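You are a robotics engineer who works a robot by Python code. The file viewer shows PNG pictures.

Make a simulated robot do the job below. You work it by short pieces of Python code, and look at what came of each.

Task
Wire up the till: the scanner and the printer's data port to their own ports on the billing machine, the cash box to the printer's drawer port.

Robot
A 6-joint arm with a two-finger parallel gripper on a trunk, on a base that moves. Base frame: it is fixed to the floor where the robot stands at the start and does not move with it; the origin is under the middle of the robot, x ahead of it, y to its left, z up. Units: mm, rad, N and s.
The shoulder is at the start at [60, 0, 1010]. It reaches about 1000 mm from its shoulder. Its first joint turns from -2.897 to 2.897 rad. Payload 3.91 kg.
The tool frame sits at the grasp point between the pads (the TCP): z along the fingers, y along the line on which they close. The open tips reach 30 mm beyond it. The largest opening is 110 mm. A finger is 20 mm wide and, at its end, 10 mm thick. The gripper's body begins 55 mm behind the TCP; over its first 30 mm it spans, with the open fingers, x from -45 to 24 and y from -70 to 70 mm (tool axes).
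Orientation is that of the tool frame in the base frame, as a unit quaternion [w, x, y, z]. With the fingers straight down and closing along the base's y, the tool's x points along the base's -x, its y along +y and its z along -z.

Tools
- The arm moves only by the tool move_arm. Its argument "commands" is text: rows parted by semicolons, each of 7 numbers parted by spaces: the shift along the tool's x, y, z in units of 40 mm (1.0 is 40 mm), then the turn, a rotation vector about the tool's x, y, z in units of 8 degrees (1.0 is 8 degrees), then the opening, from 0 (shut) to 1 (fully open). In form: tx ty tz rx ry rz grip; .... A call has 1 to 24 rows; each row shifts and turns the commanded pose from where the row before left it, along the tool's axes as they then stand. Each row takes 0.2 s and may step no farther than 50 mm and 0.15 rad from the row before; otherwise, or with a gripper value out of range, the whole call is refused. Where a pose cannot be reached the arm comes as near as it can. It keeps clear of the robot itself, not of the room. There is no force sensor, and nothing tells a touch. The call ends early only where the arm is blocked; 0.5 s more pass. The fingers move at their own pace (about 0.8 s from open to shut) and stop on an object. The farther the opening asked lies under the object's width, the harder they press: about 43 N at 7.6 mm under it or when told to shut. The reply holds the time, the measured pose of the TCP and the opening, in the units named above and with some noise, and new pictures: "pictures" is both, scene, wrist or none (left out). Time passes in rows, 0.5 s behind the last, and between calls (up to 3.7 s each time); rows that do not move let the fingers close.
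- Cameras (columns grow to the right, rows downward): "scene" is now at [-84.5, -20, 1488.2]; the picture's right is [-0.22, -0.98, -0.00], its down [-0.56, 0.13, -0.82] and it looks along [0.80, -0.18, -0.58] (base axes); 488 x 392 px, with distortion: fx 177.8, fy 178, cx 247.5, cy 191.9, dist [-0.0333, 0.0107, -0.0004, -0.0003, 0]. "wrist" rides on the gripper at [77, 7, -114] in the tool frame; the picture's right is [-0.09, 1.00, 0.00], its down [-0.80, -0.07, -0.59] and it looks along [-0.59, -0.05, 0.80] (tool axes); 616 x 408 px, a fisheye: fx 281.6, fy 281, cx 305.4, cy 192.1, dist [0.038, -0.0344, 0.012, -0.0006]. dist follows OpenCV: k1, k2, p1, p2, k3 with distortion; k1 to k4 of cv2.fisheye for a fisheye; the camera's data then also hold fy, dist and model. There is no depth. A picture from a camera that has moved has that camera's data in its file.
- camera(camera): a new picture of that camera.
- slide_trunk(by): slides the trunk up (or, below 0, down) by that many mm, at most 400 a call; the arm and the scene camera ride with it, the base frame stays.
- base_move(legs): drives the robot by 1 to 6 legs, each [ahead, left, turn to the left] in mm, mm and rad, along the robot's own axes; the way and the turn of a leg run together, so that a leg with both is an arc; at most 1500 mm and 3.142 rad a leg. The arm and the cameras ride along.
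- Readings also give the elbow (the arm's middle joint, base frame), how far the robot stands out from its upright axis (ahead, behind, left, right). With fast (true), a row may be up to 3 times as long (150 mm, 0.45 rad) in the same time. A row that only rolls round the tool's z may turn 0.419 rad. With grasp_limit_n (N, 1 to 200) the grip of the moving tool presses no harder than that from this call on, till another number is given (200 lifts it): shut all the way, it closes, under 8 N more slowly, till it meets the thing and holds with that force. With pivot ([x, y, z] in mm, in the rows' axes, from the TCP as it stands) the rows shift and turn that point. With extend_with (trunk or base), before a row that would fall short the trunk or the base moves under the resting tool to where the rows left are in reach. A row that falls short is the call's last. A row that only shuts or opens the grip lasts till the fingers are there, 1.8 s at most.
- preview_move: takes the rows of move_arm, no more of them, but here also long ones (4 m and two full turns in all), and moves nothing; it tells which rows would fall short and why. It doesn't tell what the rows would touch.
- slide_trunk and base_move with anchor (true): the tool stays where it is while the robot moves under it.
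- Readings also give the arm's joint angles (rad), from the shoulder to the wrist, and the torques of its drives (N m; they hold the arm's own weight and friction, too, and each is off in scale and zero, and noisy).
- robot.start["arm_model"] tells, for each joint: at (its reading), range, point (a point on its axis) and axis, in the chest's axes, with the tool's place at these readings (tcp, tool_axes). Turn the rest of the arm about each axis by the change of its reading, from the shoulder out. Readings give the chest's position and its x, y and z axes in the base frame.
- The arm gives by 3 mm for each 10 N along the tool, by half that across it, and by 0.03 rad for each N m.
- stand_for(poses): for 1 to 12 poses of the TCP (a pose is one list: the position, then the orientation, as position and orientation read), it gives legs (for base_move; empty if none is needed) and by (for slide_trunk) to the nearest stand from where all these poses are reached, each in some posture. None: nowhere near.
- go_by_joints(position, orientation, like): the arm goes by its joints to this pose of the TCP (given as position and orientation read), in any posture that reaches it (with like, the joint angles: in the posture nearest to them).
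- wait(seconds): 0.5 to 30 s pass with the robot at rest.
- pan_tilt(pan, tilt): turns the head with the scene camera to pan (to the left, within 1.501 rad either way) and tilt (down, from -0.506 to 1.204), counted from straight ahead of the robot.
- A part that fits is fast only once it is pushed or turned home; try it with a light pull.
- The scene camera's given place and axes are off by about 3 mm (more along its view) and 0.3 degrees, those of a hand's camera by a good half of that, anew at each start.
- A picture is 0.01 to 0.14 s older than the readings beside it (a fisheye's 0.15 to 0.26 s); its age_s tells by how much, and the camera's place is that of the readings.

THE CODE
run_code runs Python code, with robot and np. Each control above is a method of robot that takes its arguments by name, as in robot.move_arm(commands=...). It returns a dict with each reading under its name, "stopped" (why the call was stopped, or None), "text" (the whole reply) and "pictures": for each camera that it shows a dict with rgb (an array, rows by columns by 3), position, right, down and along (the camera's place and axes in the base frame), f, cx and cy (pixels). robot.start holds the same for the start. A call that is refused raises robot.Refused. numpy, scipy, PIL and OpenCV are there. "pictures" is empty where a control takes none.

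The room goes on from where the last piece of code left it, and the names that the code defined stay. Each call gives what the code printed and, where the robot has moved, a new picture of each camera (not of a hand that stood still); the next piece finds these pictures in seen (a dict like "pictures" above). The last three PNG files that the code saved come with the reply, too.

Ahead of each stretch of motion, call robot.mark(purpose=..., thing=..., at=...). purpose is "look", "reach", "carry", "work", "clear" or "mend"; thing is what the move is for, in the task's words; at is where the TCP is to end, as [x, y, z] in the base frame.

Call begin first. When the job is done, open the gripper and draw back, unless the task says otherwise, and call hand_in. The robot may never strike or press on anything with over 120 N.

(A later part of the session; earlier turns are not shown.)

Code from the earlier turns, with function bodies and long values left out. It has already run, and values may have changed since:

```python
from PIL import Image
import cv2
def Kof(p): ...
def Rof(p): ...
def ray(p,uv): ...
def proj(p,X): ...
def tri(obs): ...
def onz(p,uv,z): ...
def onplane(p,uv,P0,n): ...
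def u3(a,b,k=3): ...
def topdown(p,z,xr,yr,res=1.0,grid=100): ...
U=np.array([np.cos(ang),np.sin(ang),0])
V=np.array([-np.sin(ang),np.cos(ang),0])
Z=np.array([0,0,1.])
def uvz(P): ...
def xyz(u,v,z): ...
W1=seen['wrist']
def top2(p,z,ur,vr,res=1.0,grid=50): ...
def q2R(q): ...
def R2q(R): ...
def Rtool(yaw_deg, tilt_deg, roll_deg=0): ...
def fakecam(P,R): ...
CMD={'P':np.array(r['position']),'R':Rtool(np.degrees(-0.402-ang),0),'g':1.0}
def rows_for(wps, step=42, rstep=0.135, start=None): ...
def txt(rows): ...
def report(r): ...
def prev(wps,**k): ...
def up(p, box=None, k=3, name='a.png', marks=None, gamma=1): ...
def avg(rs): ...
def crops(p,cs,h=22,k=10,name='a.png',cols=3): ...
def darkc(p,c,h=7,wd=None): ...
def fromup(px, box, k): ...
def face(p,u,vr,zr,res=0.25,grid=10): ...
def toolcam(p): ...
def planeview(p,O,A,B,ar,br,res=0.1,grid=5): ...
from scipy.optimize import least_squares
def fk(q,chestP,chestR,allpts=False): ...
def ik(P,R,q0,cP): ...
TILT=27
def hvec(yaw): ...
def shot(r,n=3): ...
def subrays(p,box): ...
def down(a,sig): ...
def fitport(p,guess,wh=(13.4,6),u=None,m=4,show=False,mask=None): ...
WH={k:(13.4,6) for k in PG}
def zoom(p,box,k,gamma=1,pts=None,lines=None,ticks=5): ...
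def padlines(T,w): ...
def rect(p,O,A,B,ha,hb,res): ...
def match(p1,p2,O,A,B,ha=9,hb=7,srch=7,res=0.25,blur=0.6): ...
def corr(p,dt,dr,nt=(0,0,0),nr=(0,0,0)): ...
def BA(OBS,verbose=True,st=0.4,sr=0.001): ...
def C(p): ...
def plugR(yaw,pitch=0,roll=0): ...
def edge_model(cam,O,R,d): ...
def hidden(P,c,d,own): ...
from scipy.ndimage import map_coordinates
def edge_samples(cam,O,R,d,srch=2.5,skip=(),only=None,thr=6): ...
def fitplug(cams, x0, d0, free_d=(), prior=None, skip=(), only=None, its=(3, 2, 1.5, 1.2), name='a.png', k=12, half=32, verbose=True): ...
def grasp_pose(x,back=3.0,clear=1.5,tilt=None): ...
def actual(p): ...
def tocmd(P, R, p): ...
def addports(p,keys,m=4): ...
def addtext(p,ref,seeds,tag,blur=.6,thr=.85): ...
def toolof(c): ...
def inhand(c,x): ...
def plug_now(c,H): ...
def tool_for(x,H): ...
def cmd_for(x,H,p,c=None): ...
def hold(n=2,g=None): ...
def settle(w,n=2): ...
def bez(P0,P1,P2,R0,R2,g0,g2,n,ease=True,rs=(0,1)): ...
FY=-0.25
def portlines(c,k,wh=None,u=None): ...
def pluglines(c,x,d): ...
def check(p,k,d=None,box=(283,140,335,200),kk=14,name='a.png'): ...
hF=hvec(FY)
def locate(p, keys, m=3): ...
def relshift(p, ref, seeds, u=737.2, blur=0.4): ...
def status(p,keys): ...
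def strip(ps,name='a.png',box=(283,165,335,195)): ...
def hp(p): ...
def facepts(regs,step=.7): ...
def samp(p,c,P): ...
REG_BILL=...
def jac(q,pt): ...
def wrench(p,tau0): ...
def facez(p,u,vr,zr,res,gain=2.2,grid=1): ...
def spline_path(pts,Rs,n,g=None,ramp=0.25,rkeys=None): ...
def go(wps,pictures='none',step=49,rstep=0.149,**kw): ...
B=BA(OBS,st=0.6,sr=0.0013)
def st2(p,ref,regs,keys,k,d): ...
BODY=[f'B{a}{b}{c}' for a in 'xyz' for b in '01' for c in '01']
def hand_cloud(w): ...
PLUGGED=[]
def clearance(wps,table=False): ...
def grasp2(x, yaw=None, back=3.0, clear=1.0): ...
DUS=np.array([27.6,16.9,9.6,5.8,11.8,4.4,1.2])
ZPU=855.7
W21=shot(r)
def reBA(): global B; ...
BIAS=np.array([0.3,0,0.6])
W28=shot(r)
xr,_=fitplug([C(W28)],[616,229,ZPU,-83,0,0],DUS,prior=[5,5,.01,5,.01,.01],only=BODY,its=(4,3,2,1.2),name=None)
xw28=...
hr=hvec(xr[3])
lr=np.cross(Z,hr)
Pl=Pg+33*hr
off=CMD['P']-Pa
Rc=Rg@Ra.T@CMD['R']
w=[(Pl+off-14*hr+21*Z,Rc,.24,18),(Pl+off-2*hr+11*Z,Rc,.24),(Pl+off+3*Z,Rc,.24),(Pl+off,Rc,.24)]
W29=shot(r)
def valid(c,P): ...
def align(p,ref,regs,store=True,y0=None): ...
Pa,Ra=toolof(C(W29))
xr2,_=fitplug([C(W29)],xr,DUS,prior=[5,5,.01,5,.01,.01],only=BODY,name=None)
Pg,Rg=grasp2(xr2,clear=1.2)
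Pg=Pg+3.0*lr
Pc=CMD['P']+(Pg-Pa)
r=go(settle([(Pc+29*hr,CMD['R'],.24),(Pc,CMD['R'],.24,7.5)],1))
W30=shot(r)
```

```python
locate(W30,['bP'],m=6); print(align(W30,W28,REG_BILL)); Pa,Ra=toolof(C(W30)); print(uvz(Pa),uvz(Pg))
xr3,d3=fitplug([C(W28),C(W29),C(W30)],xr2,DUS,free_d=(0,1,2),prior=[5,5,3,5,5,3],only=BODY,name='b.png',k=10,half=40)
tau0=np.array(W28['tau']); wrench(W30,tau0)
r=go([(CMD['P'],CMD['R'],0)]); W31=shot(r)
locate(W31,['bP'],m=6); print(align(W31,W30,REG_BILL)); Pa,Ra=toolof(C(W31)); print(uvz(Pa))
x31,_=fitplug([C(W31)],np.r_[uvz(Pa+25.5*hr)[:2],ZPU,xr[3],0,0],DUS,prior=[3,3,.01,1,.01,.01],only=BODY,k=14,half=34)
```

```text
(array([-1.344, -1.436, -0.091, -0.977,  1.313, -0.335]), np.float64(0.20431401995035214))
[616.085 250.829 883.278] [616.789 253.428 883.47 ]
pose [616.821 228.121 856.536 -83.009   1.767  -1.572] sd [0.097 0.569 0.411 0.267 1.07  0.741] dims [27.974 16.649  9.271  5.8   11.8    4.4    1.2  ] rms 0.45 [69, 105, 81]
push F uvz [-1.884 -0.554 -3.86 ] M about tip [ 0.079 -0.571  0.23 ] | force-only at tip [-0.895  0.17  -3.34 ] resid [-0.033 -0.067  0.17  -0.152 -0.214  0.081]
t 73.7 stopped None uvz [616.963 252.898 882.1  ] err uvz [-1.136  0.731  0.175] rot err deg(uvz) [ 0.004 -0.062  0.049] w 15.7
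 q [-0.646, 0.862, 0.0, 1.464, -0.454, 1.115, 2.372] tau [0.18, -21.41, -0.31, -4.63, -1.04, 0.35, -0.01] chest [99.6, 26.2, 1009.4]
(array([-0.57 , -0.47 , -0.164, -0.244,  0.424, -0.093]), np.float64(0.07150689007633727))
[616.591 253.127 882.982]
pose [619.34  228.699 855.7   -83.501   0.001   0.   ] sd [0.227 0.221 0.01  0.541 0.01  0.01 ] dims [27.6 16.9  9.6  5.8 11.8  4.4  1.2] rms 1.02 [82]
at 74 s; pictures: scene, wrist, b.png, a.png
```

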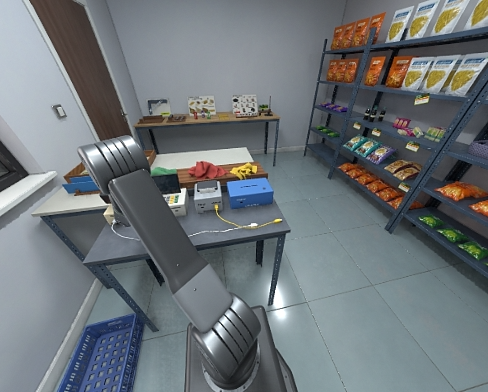

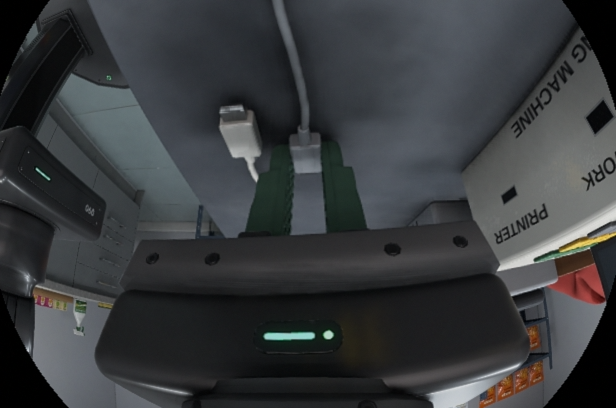

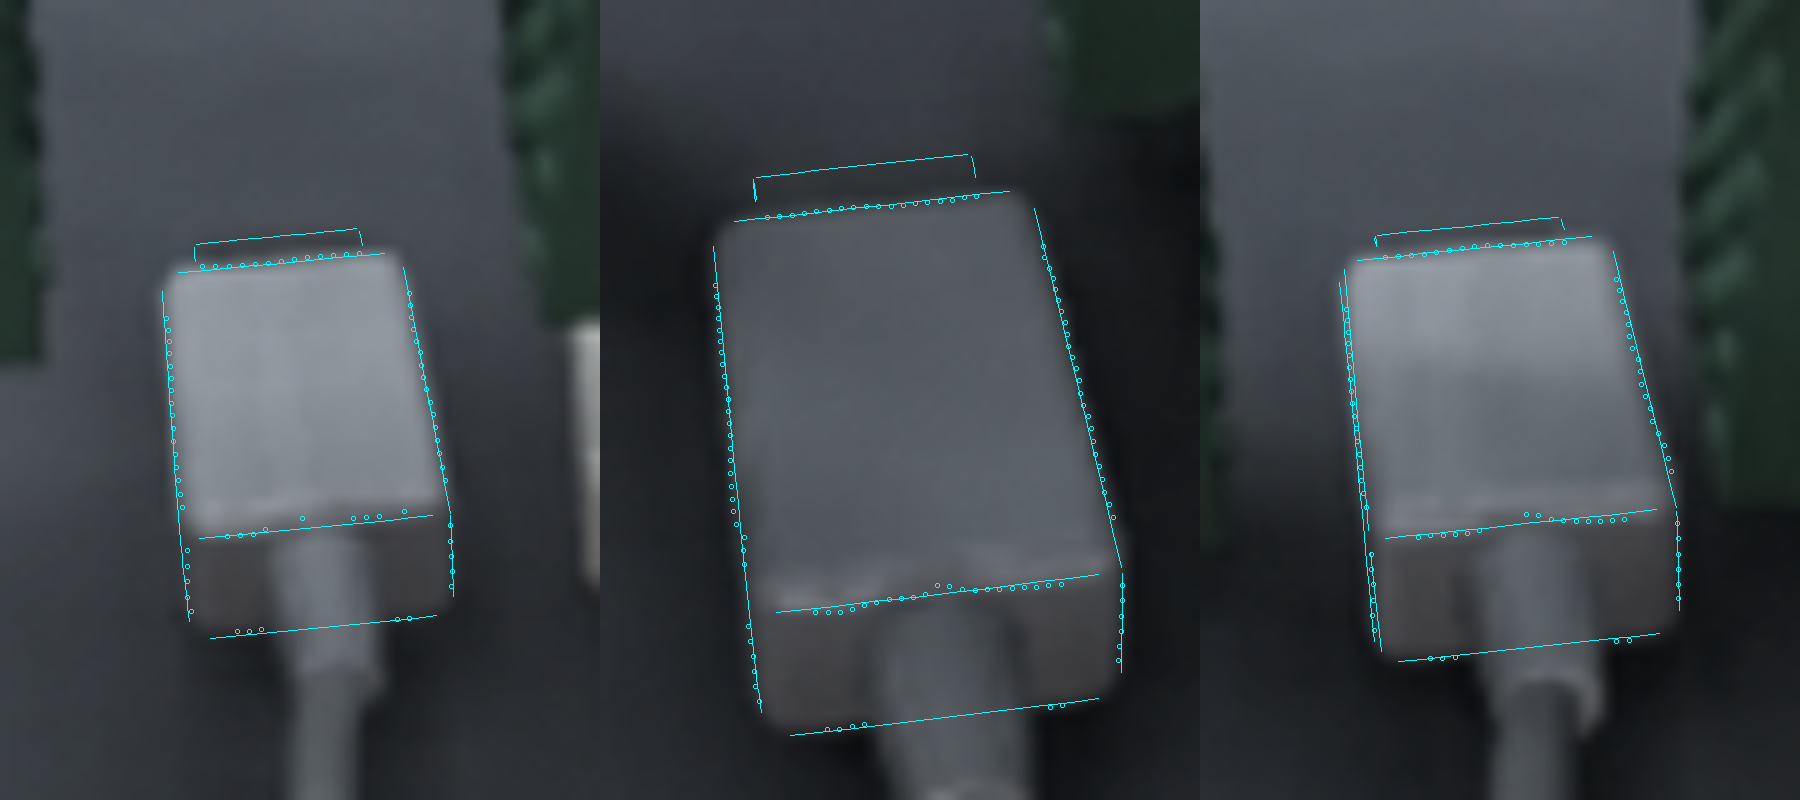

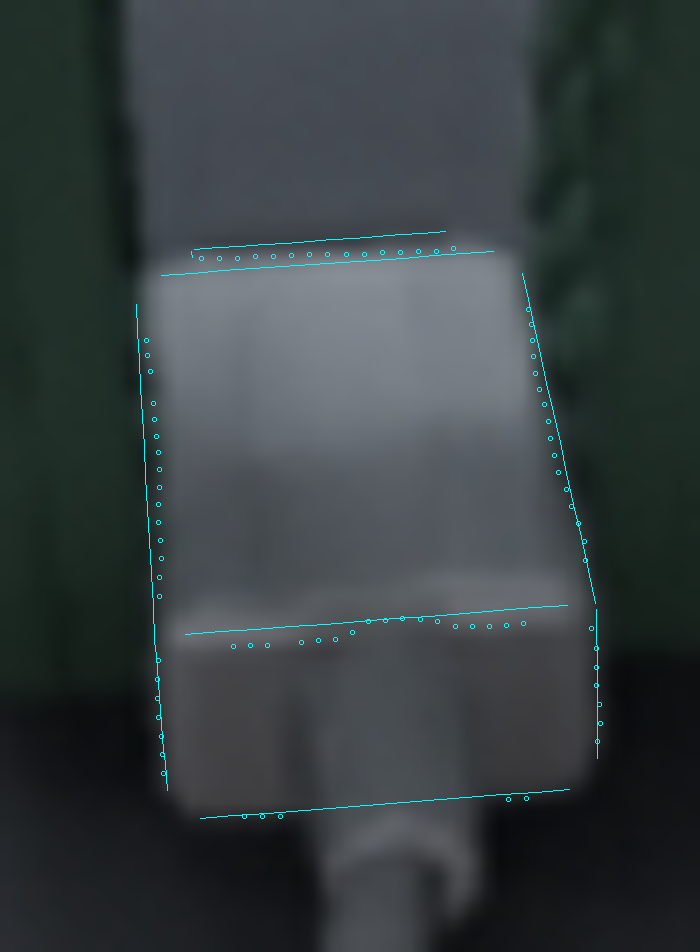

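```python
x31,_=fitplug([C(W31)],np.r_[x31[:2],856.25,xr[3],1.2,0],DUS,prior=[3,3,.01,.3,.01,.01],only=BODY,name=None)
H=inhand(C(W31),x31); print(H[0])
pt=uvz(B['X']['bS'])+BIAS
Pc,Rc=tool_for([pt[0]-21,pt[1]-1.5,pt[2]-0.3,FY,0,0],H); print(uvz(Pc))
P0=CMD['P'].copy(); R0_=CMD['R'].copy()
pts=[P0,xyz(624,258,902),xyz(648,300,918),xyz(670,365,922),xyz(680,398,921),Pc]
Rs=[R0_,Rtool(-80,TILT),Rtool(-55,TILT),Rtool(-22,TILT),Rtool(-6,TILT),Rc]
w=spline_path(pts,Rs,15,ramp=.2); print(clearance(w),len(rows_for(w,49,.149)[0]))
robot.mark(purpose="carry",thing="grey data lead's plug to the billing machine's scanner port",at=[float(a) for a in Pc+21*U])
r=go(settle(w,1),pictures='scene'); W32=shot(r); up(W32)
sc=r['pictures']['scene']; top2(sc,857,(480,780),(-320,620),0.5,50).save('b.png')
```

```text
pose [619.446 228.996 856.25  -83.281   1.2     0.   ] sd [0.121 0.138 0.01  0.263 0.01  0.01 ] dims [27.6 16.9  9.6  5.8 11.8  4.4  1.2] rms 0.84 [78]
[-9.416  0.037 34.876]
[692.182 405.477 919.41 ]
{'bill': 21.1, 'table': 4.2} 15
t 77.2 stopped None uvz [690.084 406.2   918.8  ] err uvz [-2.098  0.723 -0.61 ] rot err deg(uvz) [-0.062 -0.024  0.101] w 15.7
 q [-0.733, 0.85, 0.0, 1.347, -0.503, 0.658, 1.1] tau [0.23, -22.07, -0.34, -6.42, -0.89, -0.12, -0.02] chest [99.6, 26.4, 1009.4]
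at 77 s; pictures: scene, wrist, a.png, b.png
```

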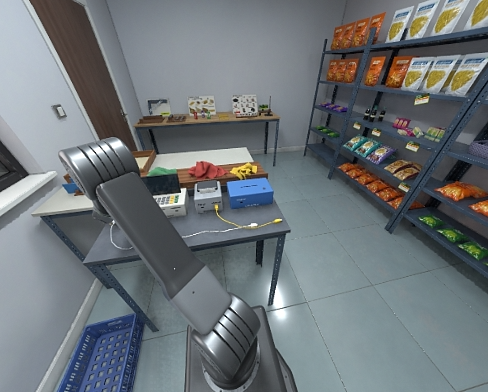

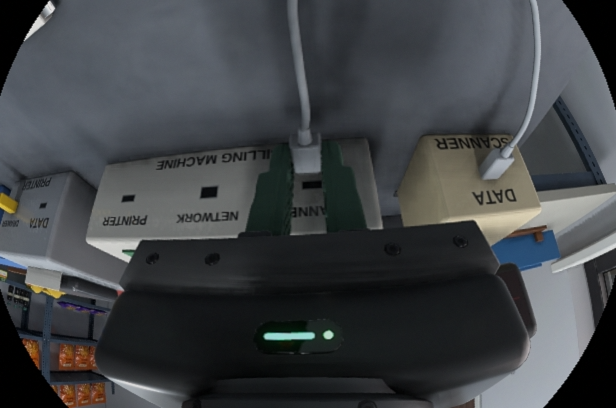

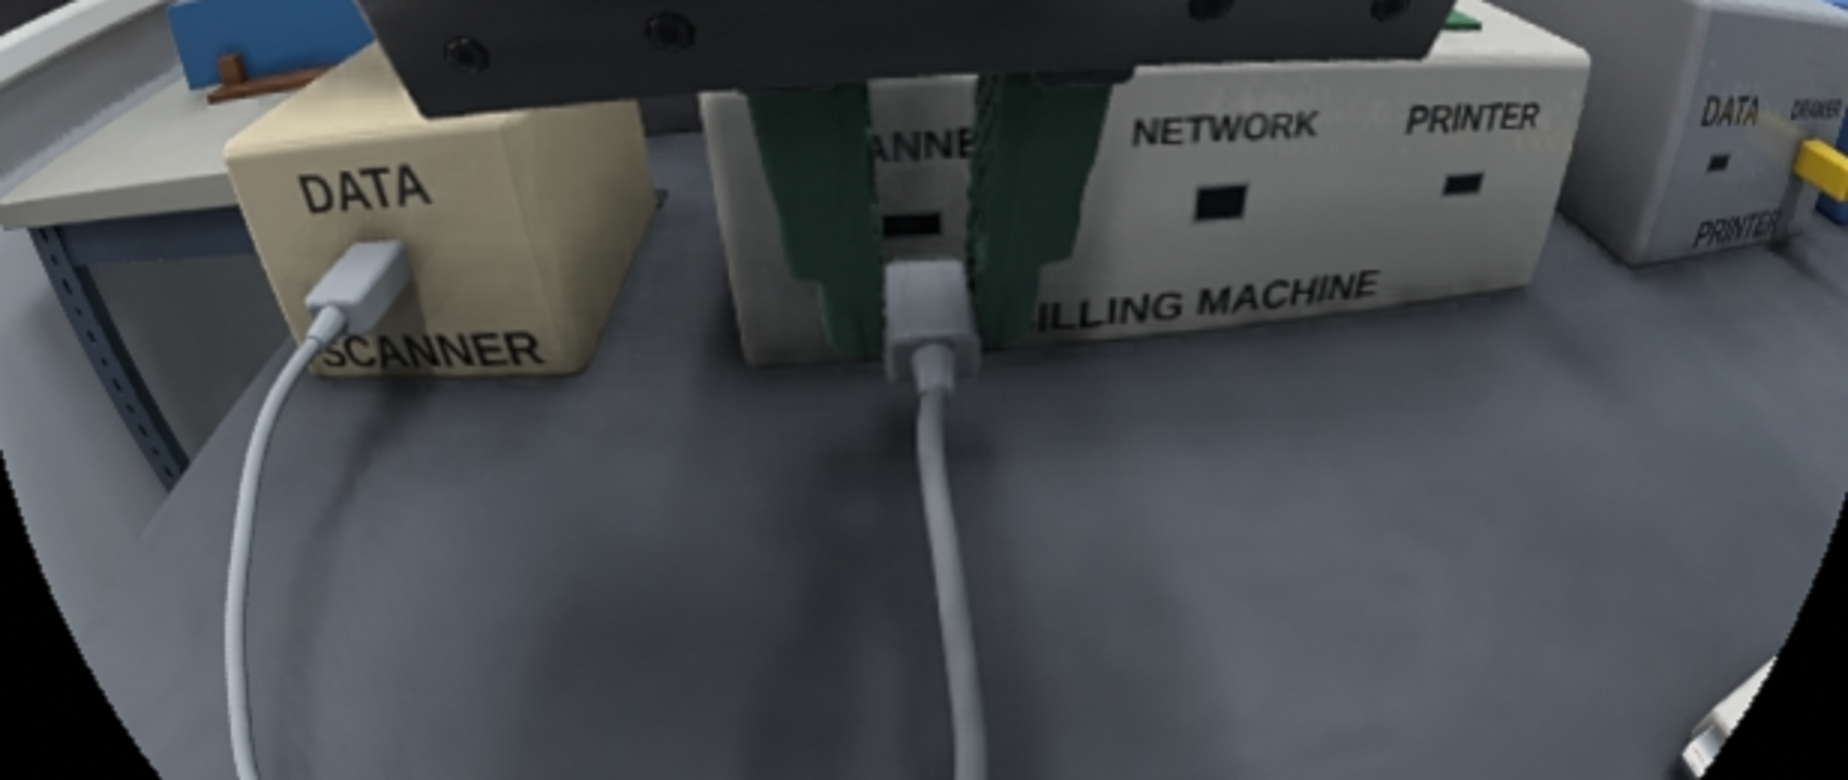

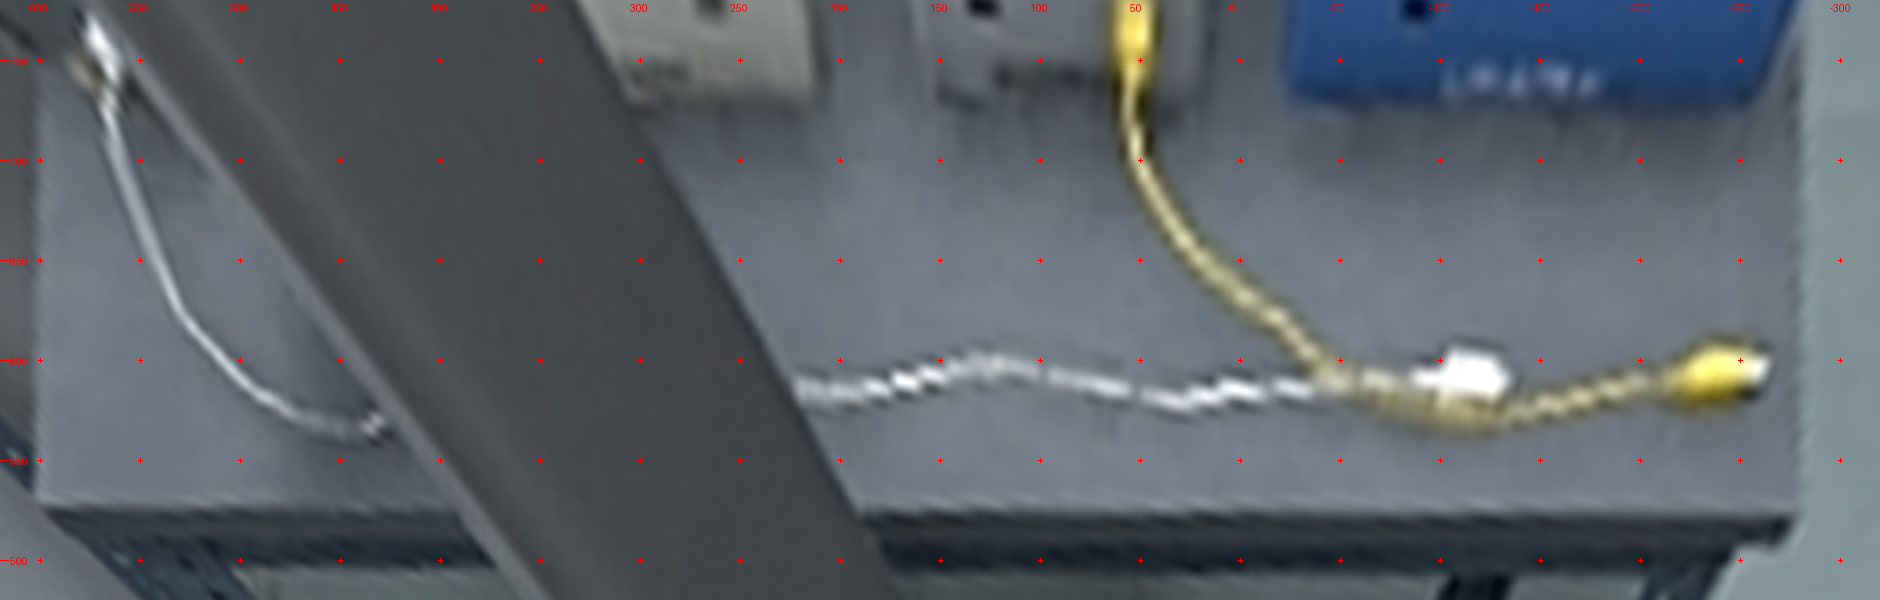

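```python
addports(W32,['net','bP','pD'],m=4)
addtext(W32,W21,[(348,912),(335,912),(318,912),(270,912),(248,912),(340,862),(322,862),(300,862)],'c',blur=.9)
reBA()
uv,x_,e=fitport(C(W32),uvz(B['X']['bS']),WH['bS'],m=1); print('bS here',x_,e)
x0=plug_now(C(W32),H); print(x0)
x32,_=fitplug([C(W32)],x0,DUS,prior=[3,3,.01,.01,.01,.01],only=BODY,name='b.png',k=14,half=34)
check(W32,'bS',d=DUS,box=(283,125,335,200),kk=12)
```

```text
net [208.585 191.804] vs model [ 0.536 -0.597] size [13.107  9.08   0.701] res 2.2
bP [127.758 198.014] vs model [ 0.598 -0.861] size [13.47   5.8    0.644] res 1.9
pD [ 42.577 205.157] vs model [-0.314 -1.104] size [13.189  5.81   0.527] res 1.9
348 912 (0.97, array([ 0.85, -0.86]))
335 912 (0.98, array([ 0.66, -0.95]))
318 912 (0.96, array([ 0.86, -1.14]))
270 912 (0.97, array([ 0.49, -0.96]))
248 912 (0.92, array([ 0.5 , -0.95]))
340 862 (0.96, array([ 0.77, -0.57]))
322 862 (0.95, array([ 0.71, -0.58]))
300 862 (0.94, array([ 0.7 , -0.68]))
dt [ 0.272 -2.782 -2.617] dr [-2.2   -3.191 -2.134] face [735.931   5.397 891.835] {'scan': [737.35, 541.89, 891.9], 'bS': [736.61, 407.01, 891.79], 'net': [736.14, 332.04, 891.82], 'bP': [735.8, 256.83, 891.87], 'pD': [735.18, 127.78, 891.85], 'pDr': [734.92, 55.66, 891.81], 'cash': [734.12, -78.64, 891.81]}
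bS here [407.046 891.917  13.375   5.779   0.692] 2.1896487630416073
[713.944 406.425 891.548  -0.217  -0.061   0.071]
pose [714.323 406.504 891.548  -0.217  -0.061   0.071] sd [0.199 0.097 0.01  0.01  0.01  0.01 ] dims [27.6 16.9  9.6  5.8 11.8  4.4  1.2] rms 0.98 [68]
at 77 s; pictures: b.png, a.png
```

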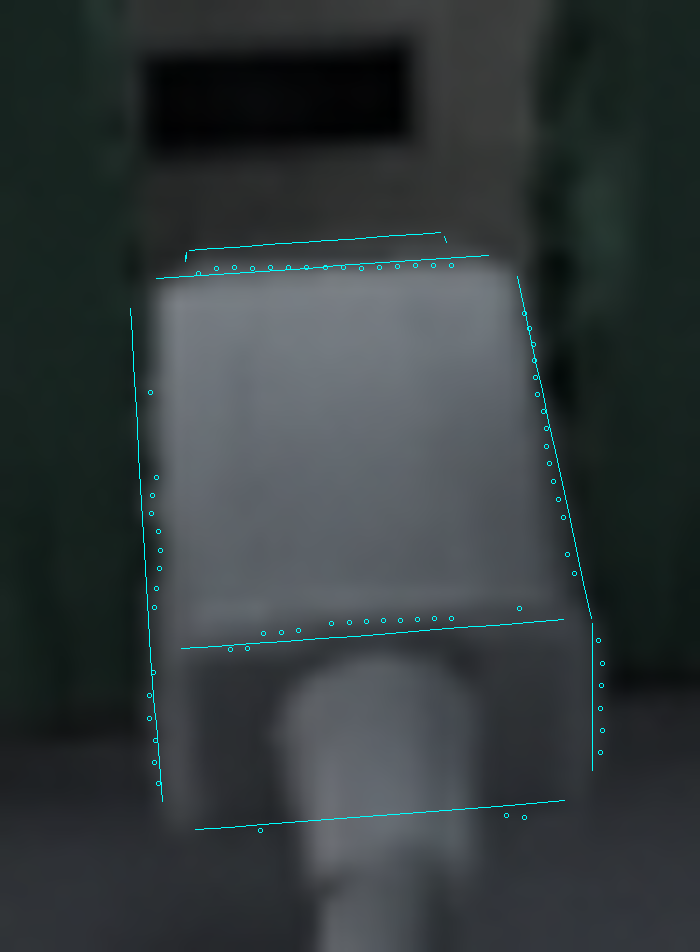

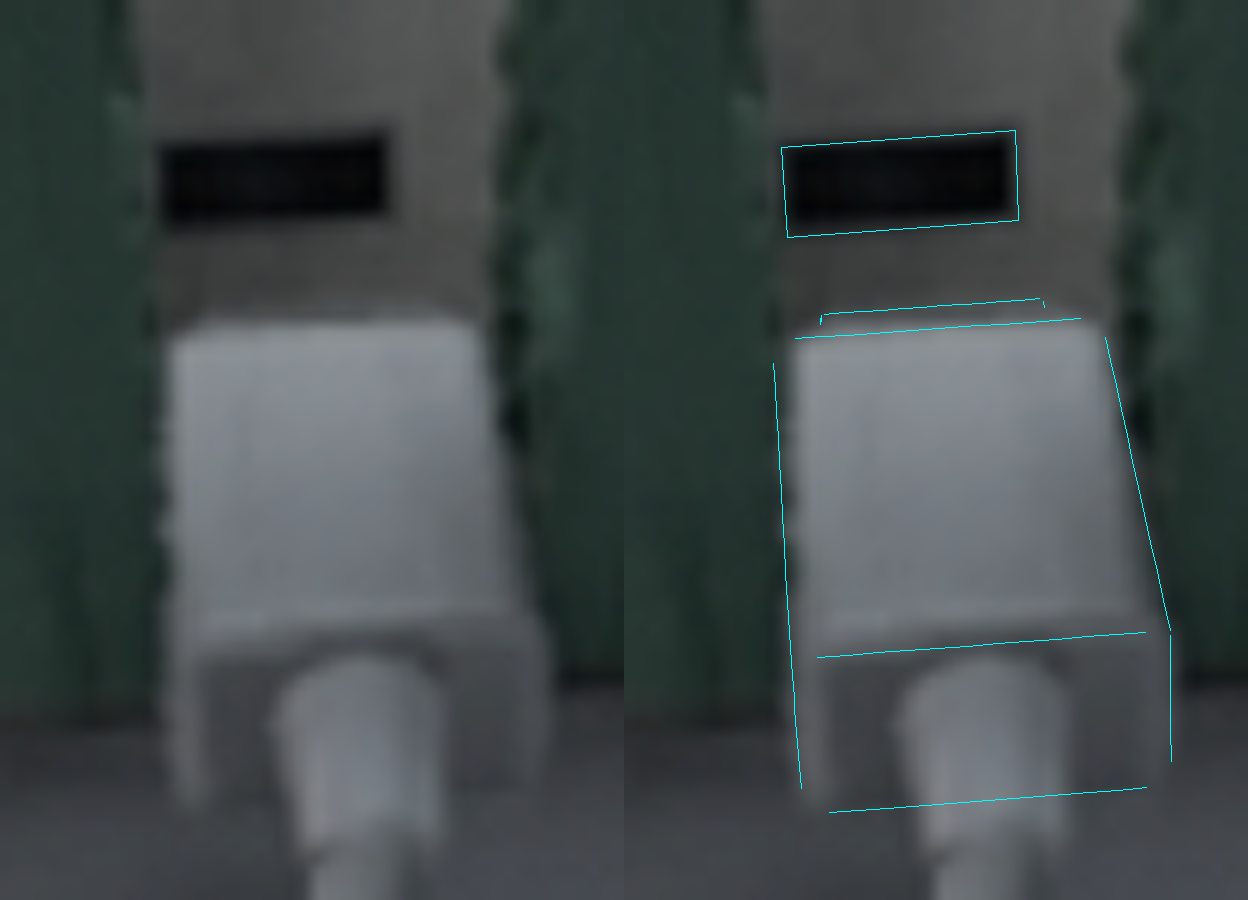

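```python
x31,_=fitplug([C(W31)],np.r_[x31[:2],855.8,xr[3],0.2,0],DUS,prior=[3,3,.01,.3,.01,.01],only=BODY,name=None)
H=inhand(C(W31),x31)
x32,_=fitplug([C(W32)],plug_now(C(W32),H),DUS,prior=[3,3,.01,.01,.01,.01],only=BODY,name=None)
H=inhand(C(W32),x32); H=(np.array([H[0][0],-0.2,H[0][2]]),H[1]); print(H[0],plug_now(C(W32),H))
def approach(p,k,stand,l=8.7):
    t=uvz(B['X'][k])+BIAS; Pc,Rc=cmd_for([t[0]-l-stand,t[1],t[2],FY,0,0],H,p); P0=CMD['P'].copy(); d=uvz(Pc-P0); print('delta',d)
    return settle([(Pc-0.5*d[0]*U,Rc,0,7),(Pc,Rc,0,4)],1)
robot.mark(purpose="work",thing="grey lead's plug into the billing machine's scanner port",at=[float(a) for a in CMD['P']+22*U])
r=go(approach(W32,'bS',2.0)); W33=shot(r,2); tau0=np.array(W33['tau'])
st2(W33,W32,REG_BILL+[(505,540,856,868),(520,565,905,920)],['net','bP'],'bS',DUS)
```

```text
pose [619.422 228.758 855.8   -83.319   0.201   0.   ] sd [0.122 0.195 0.01  0.264 0.01  0.01 ] dims [27.6 16.9  9.6  5.8 11.8  4.4  1.2] rms 0.98 [82]
pose [714.957 406.424 891.093  -0.216  -1.061   0.071] sd [0.166 0.102 0.01  0.01  0.01  0.01 ] dims [27.6 16.9  9.6  5.8 11.8  4.4  1.2] rms 0.97 [74]
[-10.129  -0.2    35.728] [714.956 406.185 891.093  -0.216  -1.061   0.071]
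delta [10.75   0.88   0.839]
t 78.2 stopped None uvz [702.348 407.54  920.6  ] err uvz [-0.584  1.183  0.351] rot err deg(uvz) [-0.182  0.174  0.18 ] w 15.7
 q [-0.724, 0.864, 0.0, 1.321, -0.518, 0.663, 1.1] tau [0.19, -22.6, -0.47, -6.56, -0.92, -0.14, -0.07] chest [99.7, 26.4, 1009.4]
plug [726.447 406.245 893.502  -0.322  -0.209  -0.172] port [736.615 407.014 891.795] fit 0.19
push F uvz [0. 0. 0.] M about tip [0. 0. 0.] | force-only at tip [0. 0. 0.] resid [0. 0. 0. 0. 0. 0.]
at 78 s; pictures: scene, wrist, a.png
```

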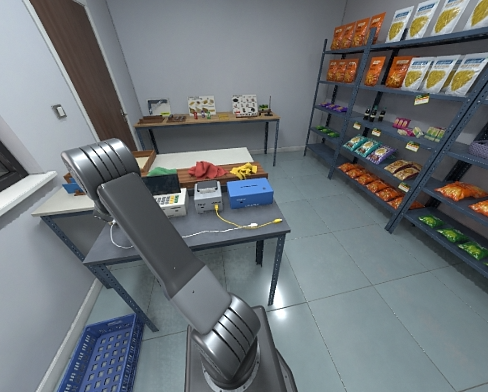

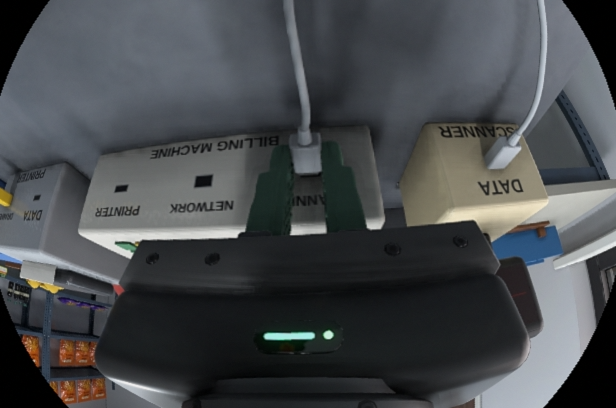

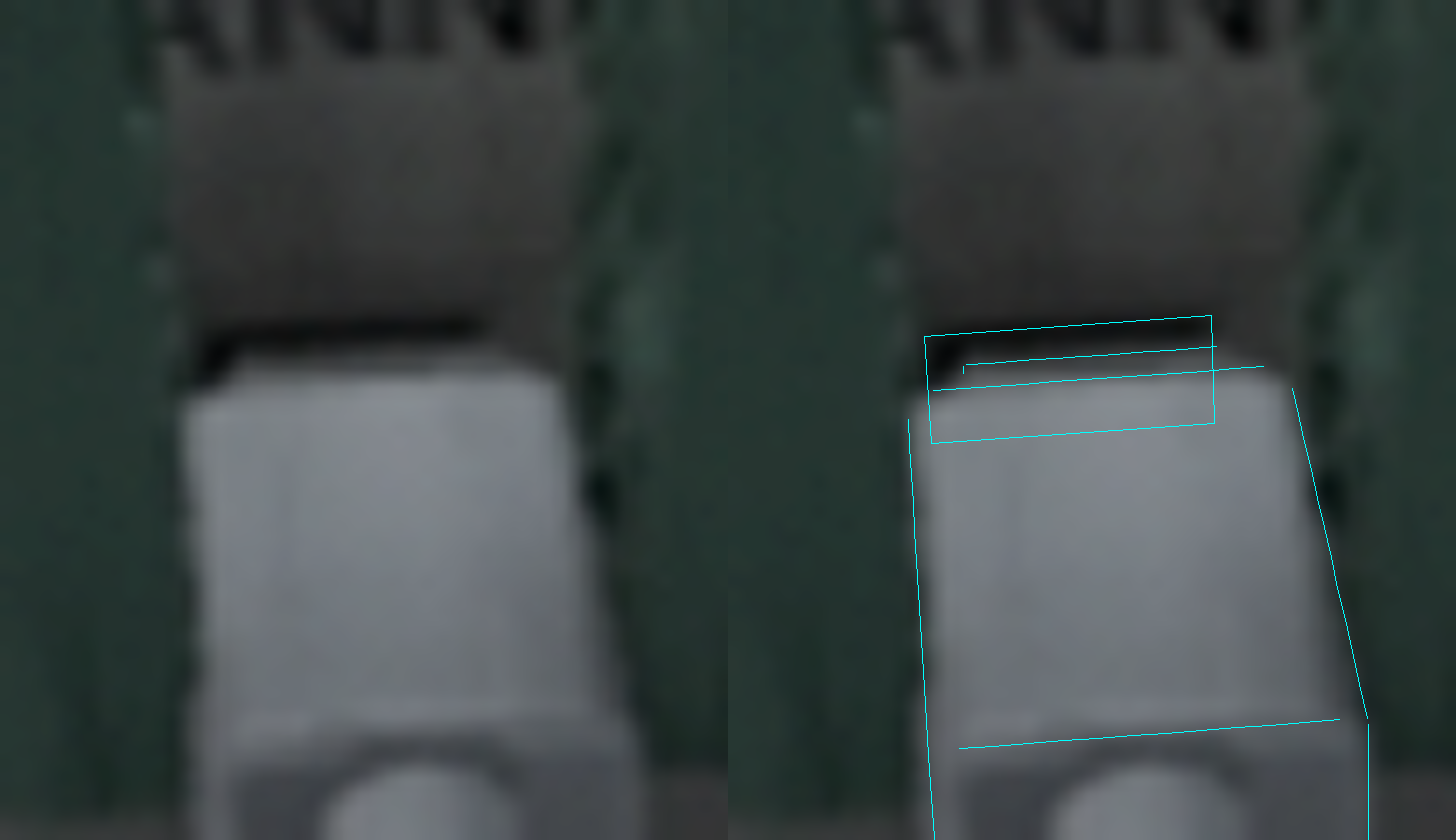

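```python
P0=CMD['P'].copy(); lat=0.75*V-0.75*Z
r=go([(P0+1.0*hF+lat,CMD['R'],0),(P0+8*hF+lat,CMD['R'],0,2.4)]); W34=shot(r,2)
REG3=REG_BILL+[(505,540,856,868),(520,565,905,920)]
st2(W34,W33,REG3,['net','bP'],'bS',DUS)
x=plug_now(C(W34),H); t=uvz(B['X']['bS'])+BIAS
if x[0]>t[0]-7.3:
    P0=CMD['P'].copy(); go_=(t[0]-x[0])+4.5
    r=go([(P0+go_*hF,CMD['R'],0,2.5)]); W35=shot(r,2); st2(W35,W34,REG3,['net','bP'],'bS',DUS)
```

```text
t 79.1 stopped None uvz [707.062 408.472 919.1  ] err uvz [-3.87   1.4   -0.399] rot err deg(uvz) [-0.222  0.507  0.054] w 15.7
 q [-0.719, 0.878, 0.0, 1.293, -0.497, 0.679, 1.073] tau [2.1, -24.38, -0.2, -9.0, -1.95, -1.13, -0.03] chest [99.2, 26.6, 1009.4]
plug [730.806 407.568 892.198  -0.308  -0.557  -0.276] port [736.615 407.014 891.795] fit 0.22
push F uvz [ 4.659 -0.656  0.981] M about tip [ 0.23  -0.8    0.087] | force-only at tip [5.807 0.172 1.777] resid [ 0.018 -0.044  0.158 -0.125 -0.255  0.045]
t 80.3 stopped None uvz [714.546 407.763 921.1  ] err uvz [-6.994  0.738  1.601] rot err deg(uvz) [-0.338  1.08   0.049] w 15.4
 q [-0.71, 0.892, 0.0, 1.258, -0.469, 0.702, 1.037] tau [6.93, -26.16, -0.15, -13.26, -3.9, -2.91, 0.17] chest [97.4, 27.5, 1009.2]
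plug [737.858 407.393 892.079  -0.347  -1.099  -0.416] port [736.615 407.014 891.795] fit 0.21
push F uvz [16.013 -2.018  0.574] M about tip [ 0.421 -2.13  -0.005] | force-only at tip [19.095 -0.258  2.573] resid [ 0.022 -0.098  0.37  -0.325 -0.576  0.24 ]
at 80 s; pictures: scene, wrist, a.png
```

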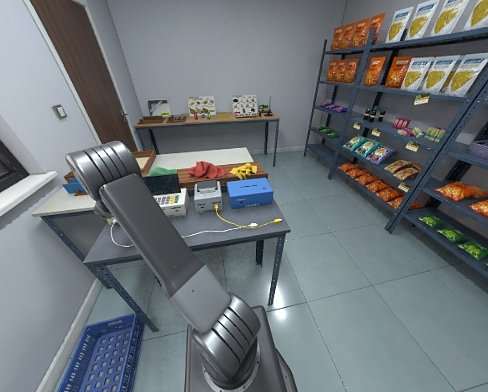

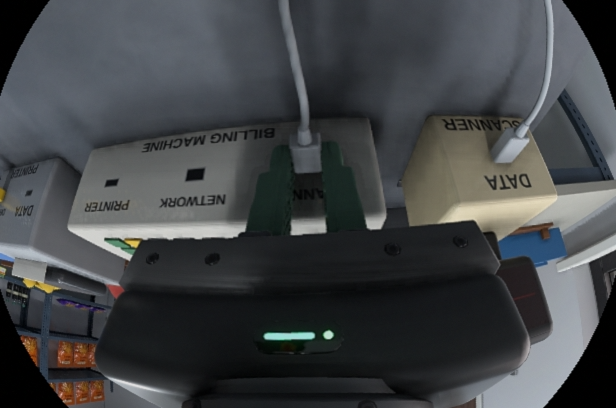

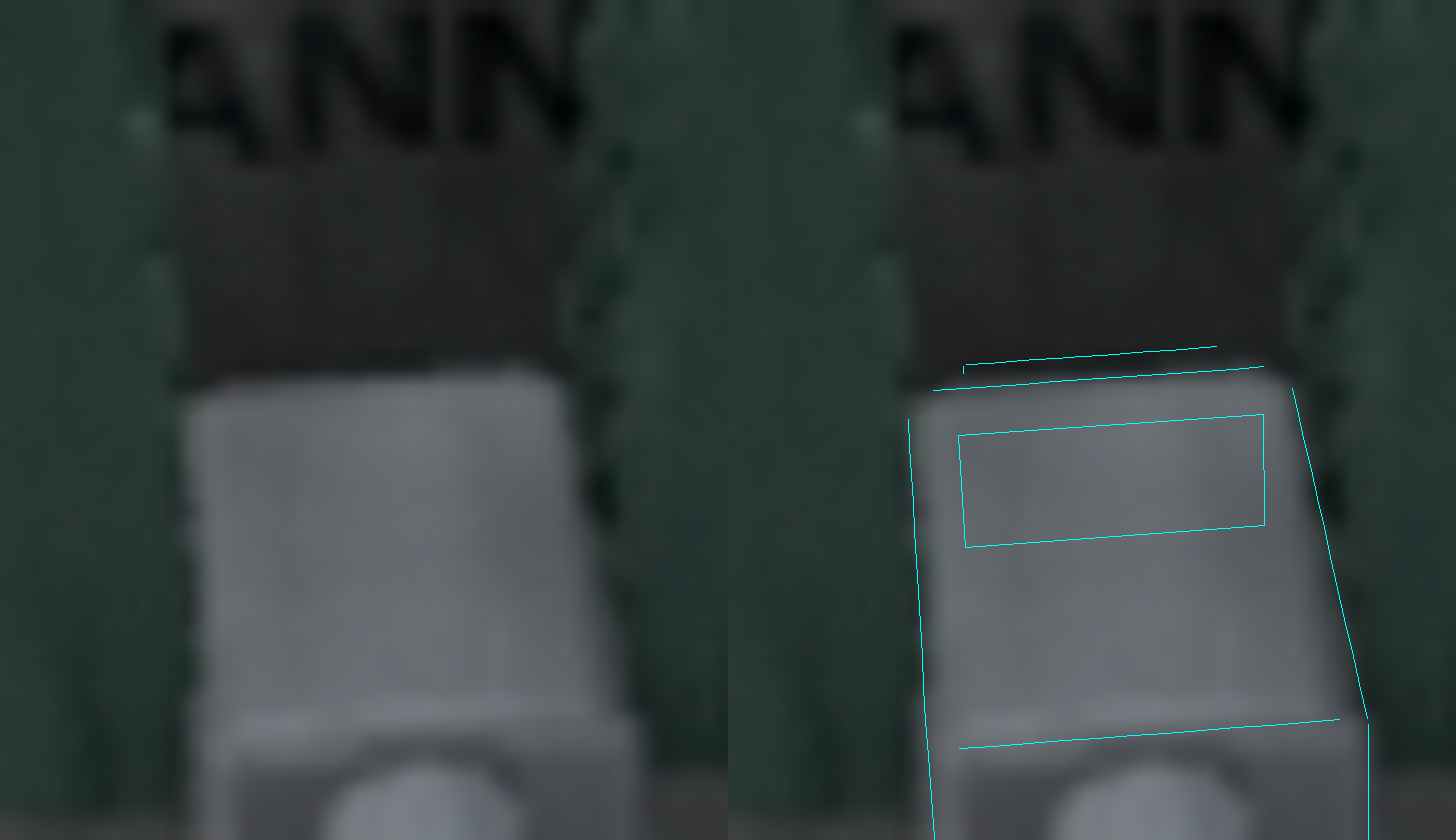

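```python
P0=CMD['P'].copy()
r=go([(P0-9.8*hF,CMD['R'],0,4)]); W36=shot(r,2); st2(W36,W35,REG3,['net','bP'],'bS',DUS)
```

```text
t 81.1 stopped None uvz [714.087 407.566 920.6  ] err uvz [2.346 0.498 1.101] rot err deg(uvz) [-0.073  0.196  0.206] w 15.4
 q [-0.714, 0.883, 0.0, 1.286, -0.504, 0.674, 1.073] tau [-1.19, -25.03, -0.3, -6.4, -1.04, -0.12, 0.03] chest [98.9, 26.4, 1010.6]
plug [737.914 407.359 892.047  -0.23   -0.379  -0.196] port [736.615 407.014 891.795] fit 0.18
push F uvz [-6.003 -1.154  3.156] M about tip [ 0.192 -1.014  0.017] | force-only at tip [-4.599 -0.314  4.118] resid [ 0.012 -0.042  0.17  -0.174 -0.26   0.093]
at 81 s; pictures: scene, wrist, a.png
```

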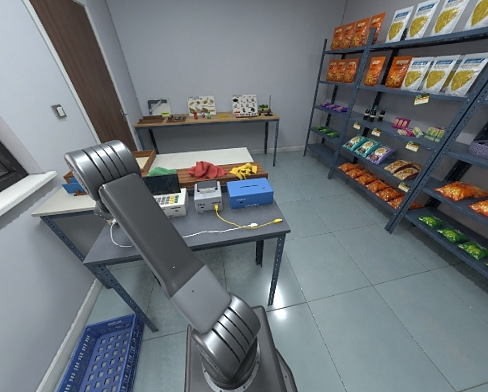

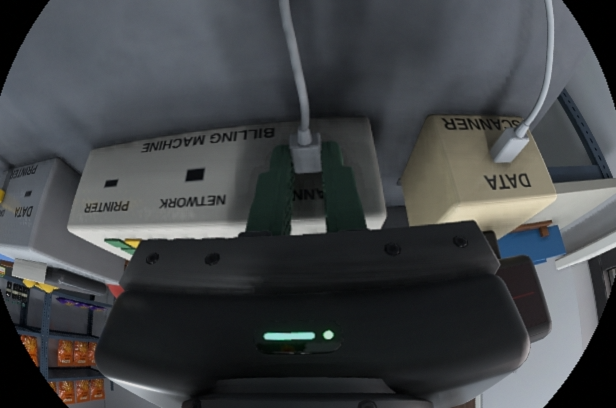

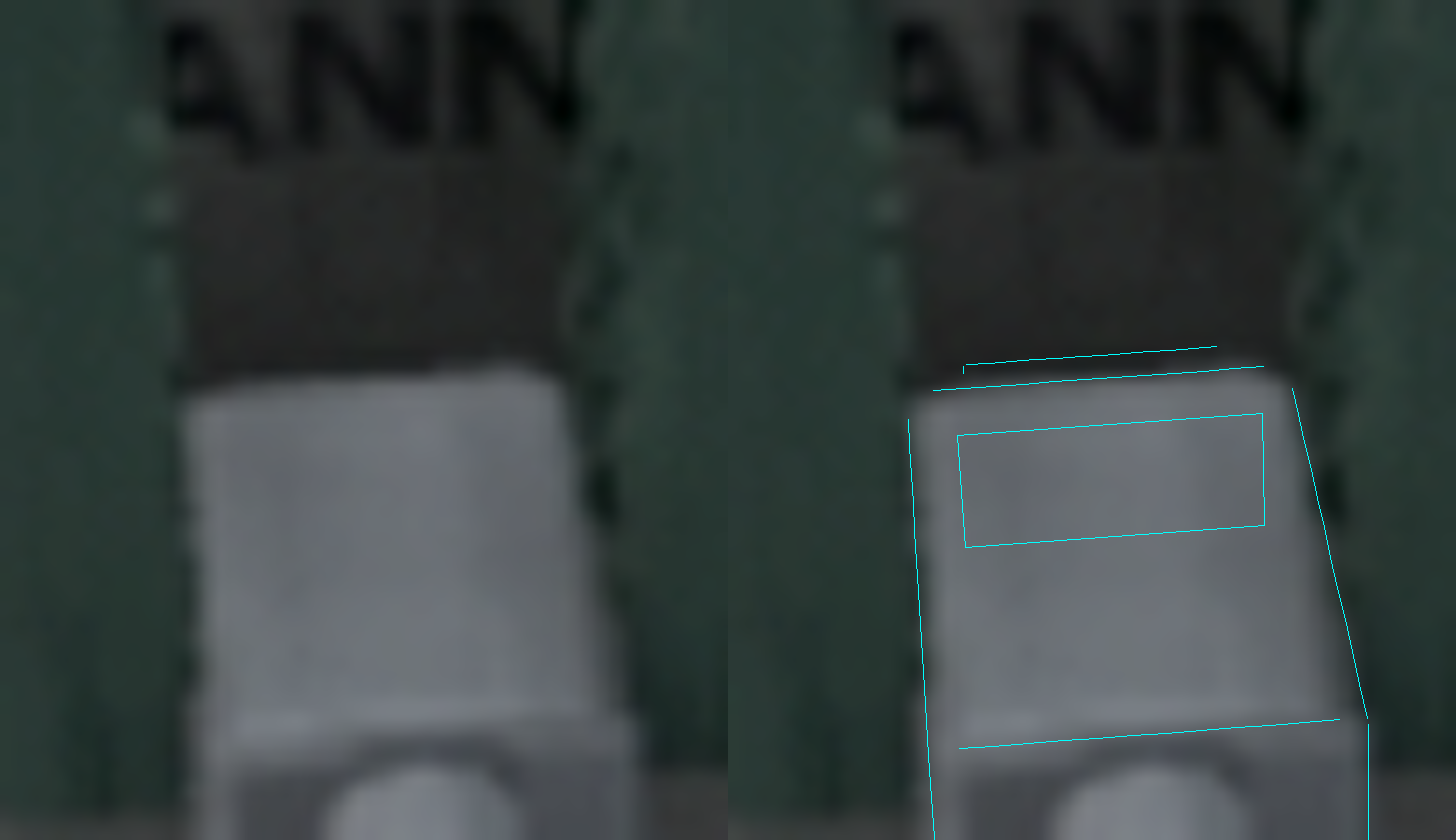

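```python
PLUGGED.append('bS')
g1=uvz(onz(C(W31),(234,122),860.5)); g2=uvz(onz(C(W31),(243,155),860.5)); print(g1,g2)
yw=np.degrees(np.arctan2(g1[1]-g2[1],g1[0]-g2[0]))
DW=np.array([28.3,16.9,10,5.8,11.8,4.4,1.2])
xw,_=fitplug([C(W31)],[g1[0],g1[1],855.8,yw,0,0],DW,prior=[5,5,.01,8,.01,.01],only=BODY,its=(4,3,2,1.2),name='b.png',half=40)
Pg,Rg=grasp2(xw); Ppre=Pg+24*Z-8*hvec(xw[3])
P0=CMD['P']+2.0*hF-0.6*Z; R0_=CMD['R'].copy()
pts=[P0,P0+xyz(-10,0,20),xyz(672,365,952),xyz(612,270,940),Ppre]; Rs=[R0_,R0_,Rtool(22,TILT),Rtool(72,TILT),Rg]
wb=spline_path(pts,Rs,17,g=(.29,.3),ramp=.2); print(uvz(Pg),clearance(wb[3:]),len(rows_for(wb,49,.149)[0]))
robot.mark(purpose="clear",thing="grey lead's plug in the billing machine's scanner port",at=[float(a) for a in P0])
r=go([(P0,R0_,0.0),(P0,R0_,0.29)])
robot.mark(purpose="reach",thing="white data lead's plug for the billing machine",at=[float(a) for a in Pg])
r=go(settle(wb,1)); W37=shot(r); up(W37)
```

```text
[582.436 277.211 860.5  ] [582.508 249.174 860.5  ]
pose [582.379 275.461 855.8    93.437  -0.     -0.   ] sd [0.104 0.162 0.01  0.389 0.01  0.01 ] dims [28.3 16.9 10.   5.8 11.8  4.4  1.2] rms 0.56 [96]
[583.91  249.977 883.27 ] {'bill': 17.4, 'plug_bS': 19.2, 'table': 25.0} 17
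t 82.0 stopped None uvz [713.64  409.877 918.5  ] err uvz [-0.1    2.818 -0.399] rot err deg(uvz) [-0.156  0.179  0.071] w 31.7
 q [-0.714, 0.887, 0.0, 1.283, -0.504, 0.674, 1.073] tau [0.33, -23.95, -0.32, -6.06, -0.9, -0.19, -0.04] chest [98.4, 26.5, 1010.7]
t 86.1 stopped None uvz [585.437 243.955 909.2  ] err uvz [1.047 1.964 1.93 ] rot err deg(uvz) [ 0.154  0.009 -0.012] w 33.0
 q [-0.3, 0.658, 0.0, 1.571, 0.606, 0.885, -1.71] tau [-0.15, -18.18, -0.23, -5.17, -0.33, 0.02, 0.03] chest [99.2, 26.4, 1009.9]
at 86 s; pictures: scene, wrist, b.png, a.png
```

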